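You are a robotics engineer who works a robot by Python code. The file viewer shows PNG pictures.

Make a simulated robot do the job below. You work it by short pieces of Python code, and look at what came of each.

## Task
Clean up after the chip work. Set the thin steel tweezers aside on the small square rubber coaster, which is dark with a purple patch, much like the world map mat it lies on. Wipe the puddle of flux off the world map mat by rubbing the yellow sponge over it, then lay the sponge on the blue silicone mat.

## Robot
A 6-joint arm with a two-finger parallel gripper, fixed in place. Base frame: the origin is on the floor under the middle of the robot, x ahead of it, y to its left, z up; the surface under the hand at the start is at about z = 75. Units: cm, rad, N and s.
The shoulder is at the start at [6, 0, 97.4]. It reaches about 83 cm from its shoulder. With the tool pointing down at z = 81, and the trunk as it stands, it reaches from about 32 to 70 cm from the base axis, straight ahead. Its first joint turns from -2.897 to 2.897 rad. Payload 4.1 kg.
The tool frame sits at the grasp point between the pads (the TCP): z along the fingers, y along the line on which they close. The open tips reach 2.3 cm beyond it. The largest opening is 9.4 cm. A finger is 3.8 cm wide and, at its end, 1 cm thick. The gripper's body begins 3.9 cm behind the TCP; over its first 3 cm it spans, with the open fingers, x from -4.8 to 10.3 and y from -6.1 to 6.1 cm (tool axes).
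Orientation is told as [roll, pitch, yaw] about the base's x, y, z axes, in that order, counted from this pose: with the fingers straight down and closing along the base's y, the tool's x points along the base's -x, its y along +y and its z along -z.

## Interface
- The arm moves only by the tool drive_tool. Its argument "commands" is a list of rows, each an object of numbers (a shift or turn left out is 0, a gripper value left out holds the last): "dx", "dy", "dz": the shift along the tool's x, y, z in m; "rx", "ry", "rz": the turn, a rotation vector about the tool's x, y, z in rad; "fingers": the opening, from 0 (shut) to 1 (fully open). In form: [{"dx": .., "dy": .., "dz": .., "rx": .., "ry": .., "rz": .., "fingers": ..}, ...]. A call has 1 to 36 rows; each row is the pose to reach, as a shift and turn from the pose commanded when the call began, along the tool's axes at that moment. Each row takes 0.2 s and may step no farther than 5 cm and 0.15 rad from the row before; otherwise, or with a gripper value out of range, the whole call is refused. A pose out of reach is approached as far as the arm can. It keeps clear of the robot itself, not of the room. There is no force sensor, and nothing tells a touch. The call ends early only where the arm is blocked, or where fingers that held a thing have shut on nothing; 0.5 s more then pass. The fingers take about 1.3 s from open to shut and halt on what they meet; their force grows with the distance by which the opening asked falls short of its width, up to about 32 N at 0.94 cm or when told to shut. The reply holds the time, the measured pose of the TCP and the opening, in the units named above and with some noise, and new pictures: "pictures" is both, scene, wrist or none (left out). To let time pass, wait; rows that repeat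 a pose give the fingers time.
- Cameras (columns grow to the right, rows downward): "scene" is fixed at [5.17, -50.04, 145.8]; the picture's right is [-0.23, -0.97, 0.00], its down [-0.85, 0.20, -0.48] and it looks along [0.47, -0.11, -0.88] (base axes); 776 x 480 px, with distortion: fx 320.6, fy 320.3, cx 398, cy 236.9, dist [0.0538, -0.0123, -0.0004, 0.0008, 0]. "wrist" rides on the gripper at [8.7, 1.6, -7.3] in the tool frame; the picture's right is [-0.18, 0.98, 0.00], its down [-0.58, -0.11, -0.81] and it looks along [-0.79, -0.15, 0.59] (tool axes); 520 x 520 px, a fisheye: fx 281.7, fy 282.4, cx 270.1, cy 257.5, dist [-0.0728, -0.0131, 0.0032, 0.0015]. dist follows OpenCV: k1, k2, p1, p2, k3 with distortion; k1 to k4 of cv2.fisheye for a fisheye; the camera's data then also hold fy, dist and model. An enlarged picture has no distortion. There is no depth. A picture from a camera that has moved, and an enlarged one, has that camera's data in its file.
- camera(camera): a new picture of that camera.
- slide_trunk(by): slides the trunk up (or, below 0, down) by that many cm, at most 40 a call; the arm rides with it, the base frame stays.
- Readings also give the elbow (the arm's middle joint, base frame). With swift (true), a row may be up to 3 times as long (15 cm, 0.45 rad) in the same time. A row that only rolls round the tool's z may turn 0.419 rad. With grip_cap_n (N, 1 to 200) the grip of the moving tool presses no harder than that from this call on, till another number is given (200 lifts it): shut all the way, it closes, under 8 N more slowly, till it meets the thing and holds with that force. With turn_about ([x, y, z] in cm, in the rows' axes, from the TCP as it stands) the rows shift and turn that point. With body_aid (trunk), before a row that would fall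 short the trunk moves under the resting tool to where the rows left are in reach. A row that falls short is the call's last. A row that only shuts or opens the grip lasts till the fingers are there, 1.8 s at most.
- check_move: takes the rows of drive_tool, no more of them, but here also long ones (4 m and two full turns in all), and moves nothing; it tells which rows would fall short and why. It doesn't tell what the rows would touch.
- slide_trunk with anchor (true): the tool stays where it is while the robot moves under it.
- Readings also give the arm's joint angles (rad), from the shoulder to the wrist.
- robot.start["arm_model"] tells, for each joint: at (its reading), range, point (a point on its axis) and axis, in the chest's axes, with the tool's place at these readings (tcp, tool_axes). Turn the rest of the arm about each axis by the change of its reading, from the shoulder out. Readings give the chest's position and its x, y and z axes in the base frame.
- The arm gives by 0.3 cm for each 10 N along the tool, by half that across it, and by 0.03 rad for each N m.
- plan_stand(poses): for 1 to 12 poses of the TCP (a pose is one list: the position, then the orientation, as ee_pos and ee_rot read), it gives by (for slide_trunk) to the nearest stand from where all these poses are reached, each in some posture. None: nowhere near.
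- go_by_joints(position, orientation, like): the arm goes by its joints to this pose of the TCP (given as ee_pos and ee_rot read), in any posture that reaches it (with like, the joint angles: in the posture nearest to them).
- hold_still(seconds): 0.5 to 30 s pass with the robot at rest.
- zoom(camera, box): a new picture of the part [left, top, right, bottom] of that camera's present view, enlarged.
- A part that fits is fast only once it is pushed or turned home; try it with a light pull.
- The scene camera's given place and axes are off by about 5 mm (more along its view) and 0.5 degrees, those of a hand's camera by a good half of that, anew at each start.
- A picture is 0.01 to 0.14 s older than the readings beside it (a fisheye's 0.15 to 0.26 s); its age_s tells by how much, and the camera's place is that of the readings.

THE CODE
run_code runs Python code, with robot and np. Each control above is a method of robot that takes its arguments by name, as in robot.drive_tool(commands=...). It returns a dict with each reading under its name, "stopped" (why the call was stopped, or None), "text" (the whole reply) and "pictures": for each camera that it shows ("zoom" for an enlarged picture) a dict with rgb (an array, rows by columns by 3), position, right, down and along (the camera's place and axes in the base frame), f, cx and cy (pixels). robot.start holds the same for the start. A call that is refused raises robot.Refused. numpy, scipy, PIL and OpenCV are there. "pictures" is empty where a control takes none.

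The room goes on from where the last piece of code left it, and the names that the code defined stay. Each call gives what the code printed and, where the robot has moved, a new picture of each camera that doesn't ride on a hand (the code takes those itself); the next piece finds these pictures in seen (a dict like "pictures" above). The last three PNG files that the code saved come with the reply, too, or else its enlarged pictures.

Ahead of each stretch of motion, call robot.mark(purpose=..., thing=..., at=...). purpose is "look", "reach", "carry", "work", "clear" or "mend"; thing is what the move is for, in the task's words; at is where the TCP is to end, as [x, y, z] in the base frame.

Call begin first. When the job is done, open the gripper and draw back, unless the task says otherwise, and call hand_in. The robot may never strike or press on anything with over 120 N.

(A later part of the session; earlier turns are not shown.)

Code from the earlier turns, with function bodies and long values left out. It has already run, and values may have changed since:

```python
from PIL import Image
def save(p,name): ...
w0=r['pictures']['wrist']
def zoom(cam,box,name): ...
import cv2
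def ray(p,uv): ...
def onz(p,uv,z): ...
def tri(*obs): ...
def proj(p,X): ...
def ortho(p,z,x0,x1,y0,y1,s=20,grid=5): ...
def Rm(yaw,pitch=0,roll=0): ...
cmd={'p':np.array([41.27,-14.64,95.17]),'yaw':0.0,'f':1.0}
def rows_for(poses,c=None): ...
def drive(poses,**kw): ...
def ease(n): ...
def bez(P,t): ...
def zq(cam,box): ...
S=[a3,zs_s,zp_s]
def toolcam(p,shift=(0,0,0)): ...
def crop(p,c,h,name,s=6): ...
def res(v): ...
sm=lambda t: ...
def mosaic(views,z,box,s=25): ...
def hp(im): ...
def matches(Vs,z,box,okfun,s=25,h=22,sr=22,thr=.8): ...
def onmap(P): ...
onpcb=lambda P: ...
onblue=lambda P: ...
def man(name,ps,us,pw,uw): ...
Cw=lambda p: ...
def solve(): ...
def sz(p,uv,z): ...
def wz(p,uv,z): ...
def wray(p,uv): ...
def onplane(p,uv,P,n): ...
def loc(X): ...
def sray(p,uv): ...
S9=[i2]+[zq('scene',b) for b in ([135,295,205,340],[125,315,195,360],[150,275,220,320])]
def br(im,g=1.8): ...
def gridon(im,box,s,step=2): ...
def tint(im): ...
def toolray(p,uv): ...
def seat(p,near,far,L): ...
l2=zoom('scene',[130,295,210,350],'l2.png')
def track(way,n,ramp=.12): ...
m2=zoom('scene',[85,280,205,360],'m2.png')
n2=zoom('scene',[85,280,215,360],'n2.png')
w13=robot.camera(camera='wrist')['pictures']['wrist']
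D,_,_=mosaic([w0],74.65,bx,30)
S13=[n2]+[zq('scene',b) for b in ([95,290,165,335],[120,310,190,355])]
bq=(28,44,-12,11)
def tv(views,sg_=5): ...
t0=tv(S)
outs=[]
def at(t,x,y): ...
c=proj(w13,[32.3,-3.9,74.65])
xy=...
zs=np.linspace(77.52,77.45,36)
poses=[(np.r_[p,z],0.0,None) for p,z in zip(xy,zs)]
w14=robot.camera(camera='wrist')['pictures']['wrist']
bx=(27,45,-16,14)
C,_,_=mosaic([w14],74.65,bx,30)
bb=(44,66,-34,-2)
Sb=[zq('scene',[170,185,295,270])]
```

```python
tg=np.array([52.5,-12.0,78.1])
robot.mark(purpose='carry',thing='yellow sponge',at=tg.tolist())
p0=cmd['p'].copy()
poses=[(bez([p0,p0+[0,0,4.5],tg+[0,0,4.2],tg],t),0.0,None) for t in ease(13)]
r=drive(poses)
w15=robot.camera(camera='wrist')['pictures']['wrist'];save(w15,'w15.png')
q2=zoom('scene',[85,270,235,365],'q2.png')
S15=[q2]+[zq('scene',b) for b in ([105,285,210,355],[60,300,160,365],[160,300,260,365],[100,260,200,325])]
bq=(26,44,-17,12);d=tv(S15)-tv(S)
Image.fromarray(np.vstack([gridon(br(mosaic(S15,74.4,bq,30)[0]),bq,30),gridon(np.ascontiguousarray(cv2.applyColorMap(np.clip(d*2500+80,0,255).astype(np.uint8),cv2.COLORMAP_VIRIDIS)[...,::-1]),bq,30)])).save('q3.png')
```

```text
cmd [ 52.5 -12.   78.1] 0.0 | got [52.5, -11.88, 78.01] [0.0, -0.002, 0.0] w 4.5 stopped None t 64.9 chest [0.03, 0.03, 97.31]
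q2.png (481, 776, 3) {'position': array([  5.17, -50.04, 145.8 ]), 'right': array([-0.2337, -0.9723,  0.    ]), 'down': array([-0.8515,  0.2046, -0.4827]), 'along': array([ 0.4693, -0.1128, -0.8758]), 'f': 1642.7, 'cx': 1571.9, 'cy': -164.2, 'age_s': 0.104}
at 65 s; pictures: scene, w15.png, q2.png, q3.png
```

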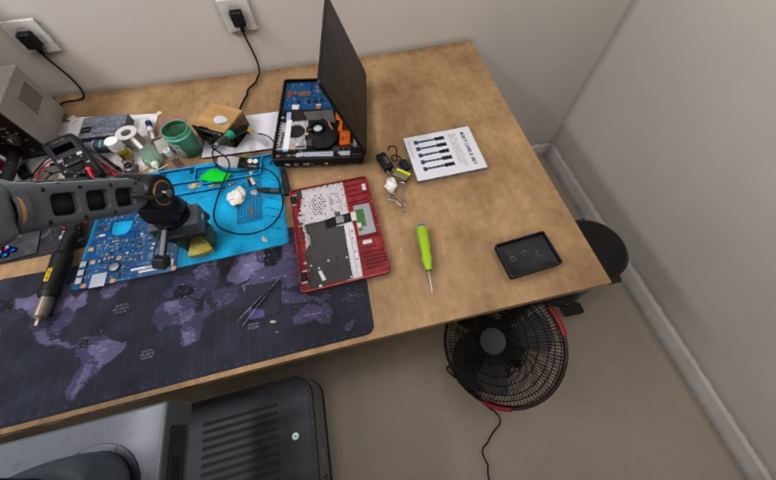

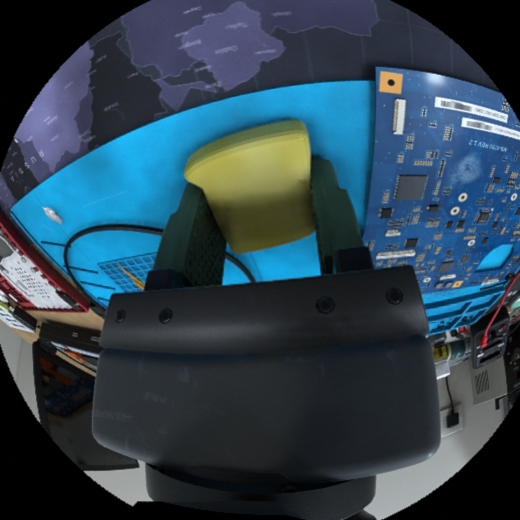

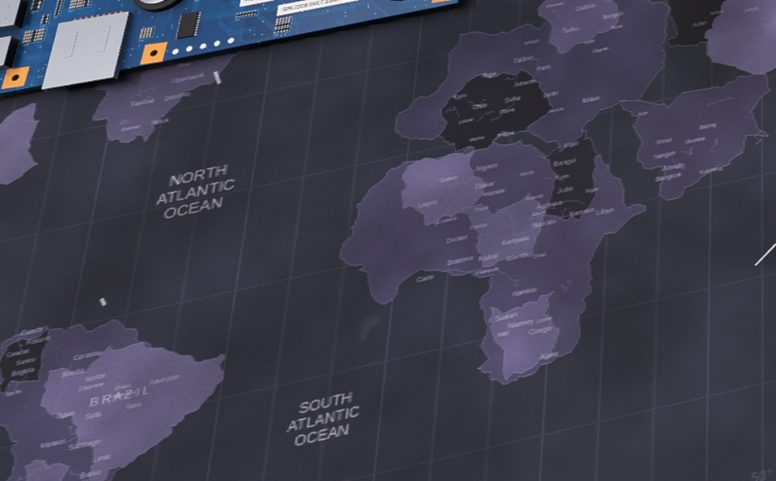

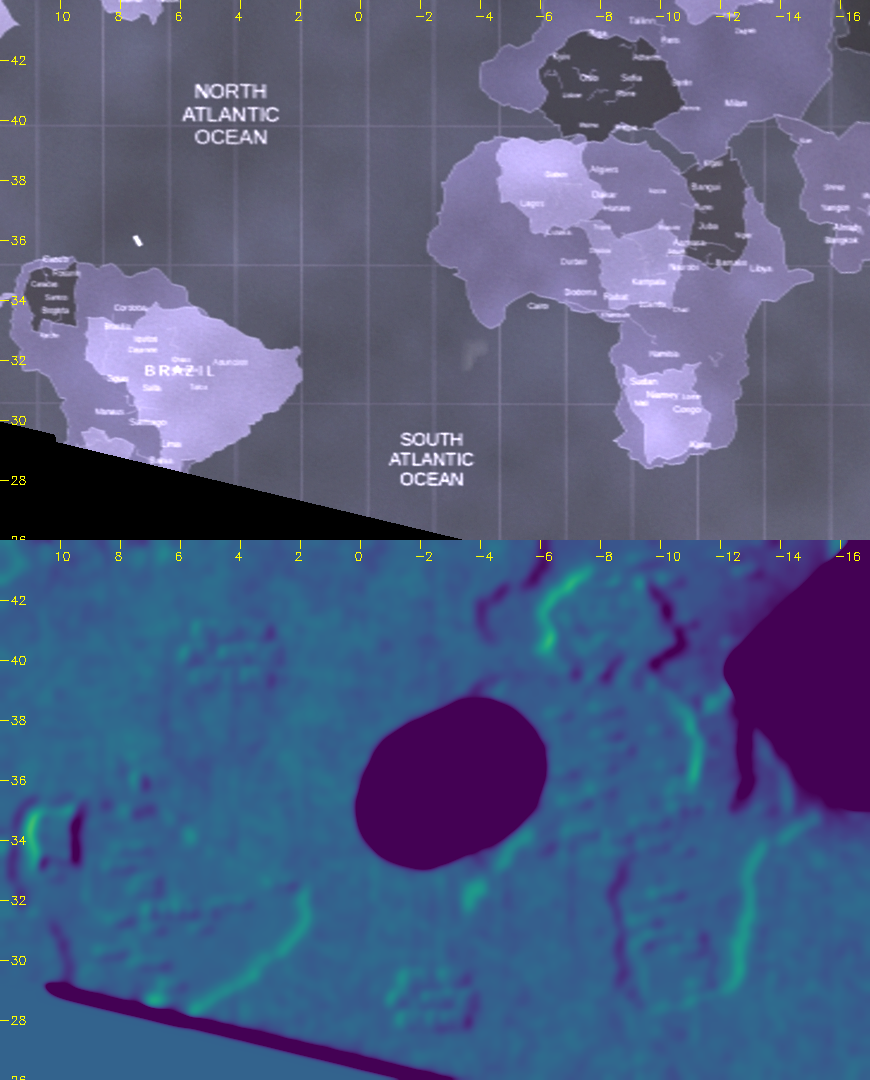

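```python
end=np.array([47.0,-9.0,93.0])
robot.mark(purpose='clear',thing='yellow sponge',at=end.tolist())
p0=cmd['p'].copy(); f0=6.4/9.4
poses=[(p0,0.0,f0)]+[(bez([p0,p0+[0,0,9],end],t),0.0,f0+(1-f0)*float(np.clip((i-2)/4,0,1))) for i,t in enumerate(ease(9))]
r=drive(poses)
w16=robot.camera(camera='wrist')['pictures']['wrist'];save(w16,'w16.png')
r2=zoom('scene',[110,215,320,355],'r2.png')
r3=zoom('scene',[222,270,302,332],'r3.png')
```

```text
cmd [47. -9. 93.] 0.0 | got [46.95, -9.16, 93.02] [0.0, 0.0, -0.002] w 9.38 stopped None t 67.7 chest [0.03, 0.03, 97.3]
r2.png (481, 776, 3) {'position': array([  5.17, -50.04, 145.8 ]), 'right': array([-0.2337, -0.9723,  0.    ]), 'down': array([-0.8515,  0.2046, -0.4827]), 'along': array([ 0.4693, -0.1128, -0.8758]), 'f': 1109.2, 'cx': 1004.5, 'cy': 75.5, 'age_s': 0.08}
r3.png (481, 776, 3) {'position': array([  5.17, -50.04, 145.8 ]), 'right': array([-0.2337, -0.9723,  0.    ]), 'down': array([-0.8515,  0.2046, -0.4827]), 'along': array([ 0.4693, -0.1128, -0.8758]), 'f': 2496.8, 'cx': 1434.7, 'cy': -254.5, 'age_s': 0.08}
at 68 s; pictures: scene, w16.png, r2.png, r3.png
```

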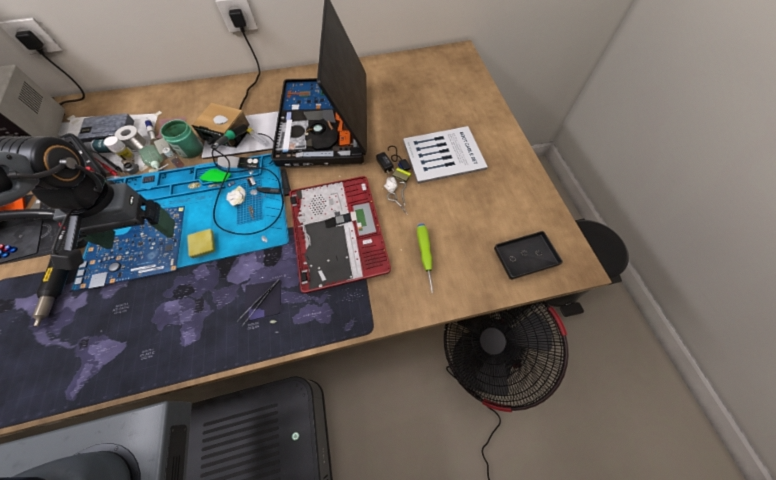

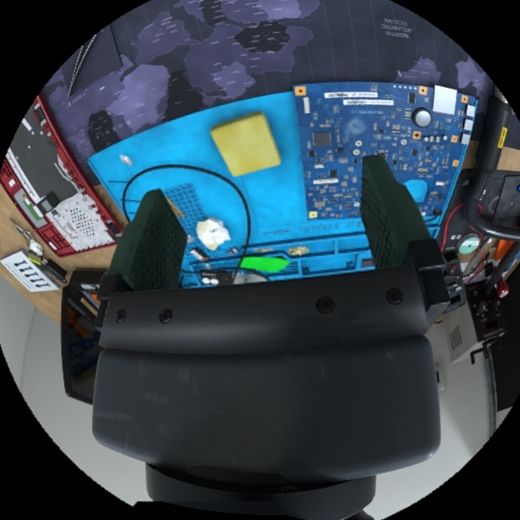

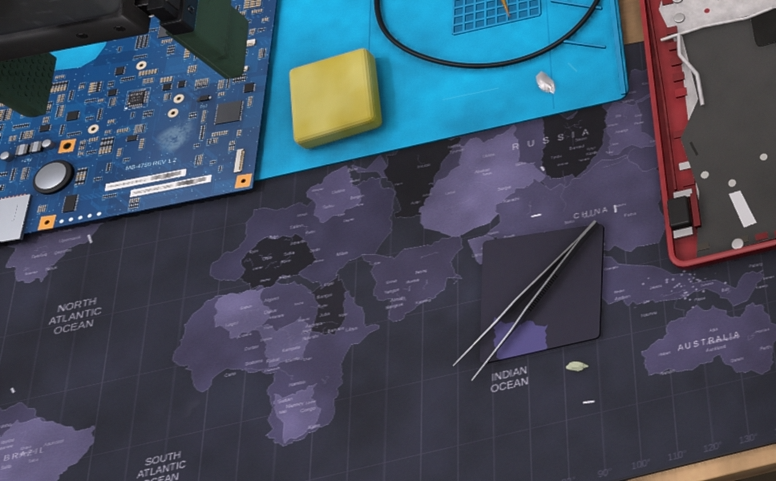

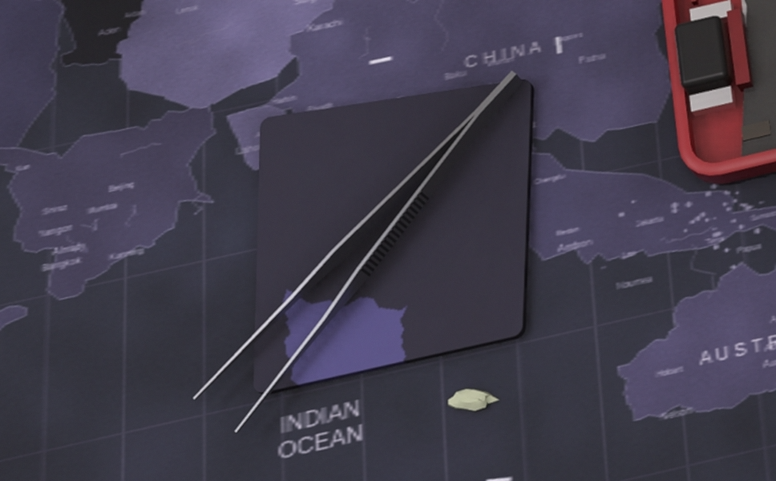

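Request:
hand_in()

```text
Handed in.
```

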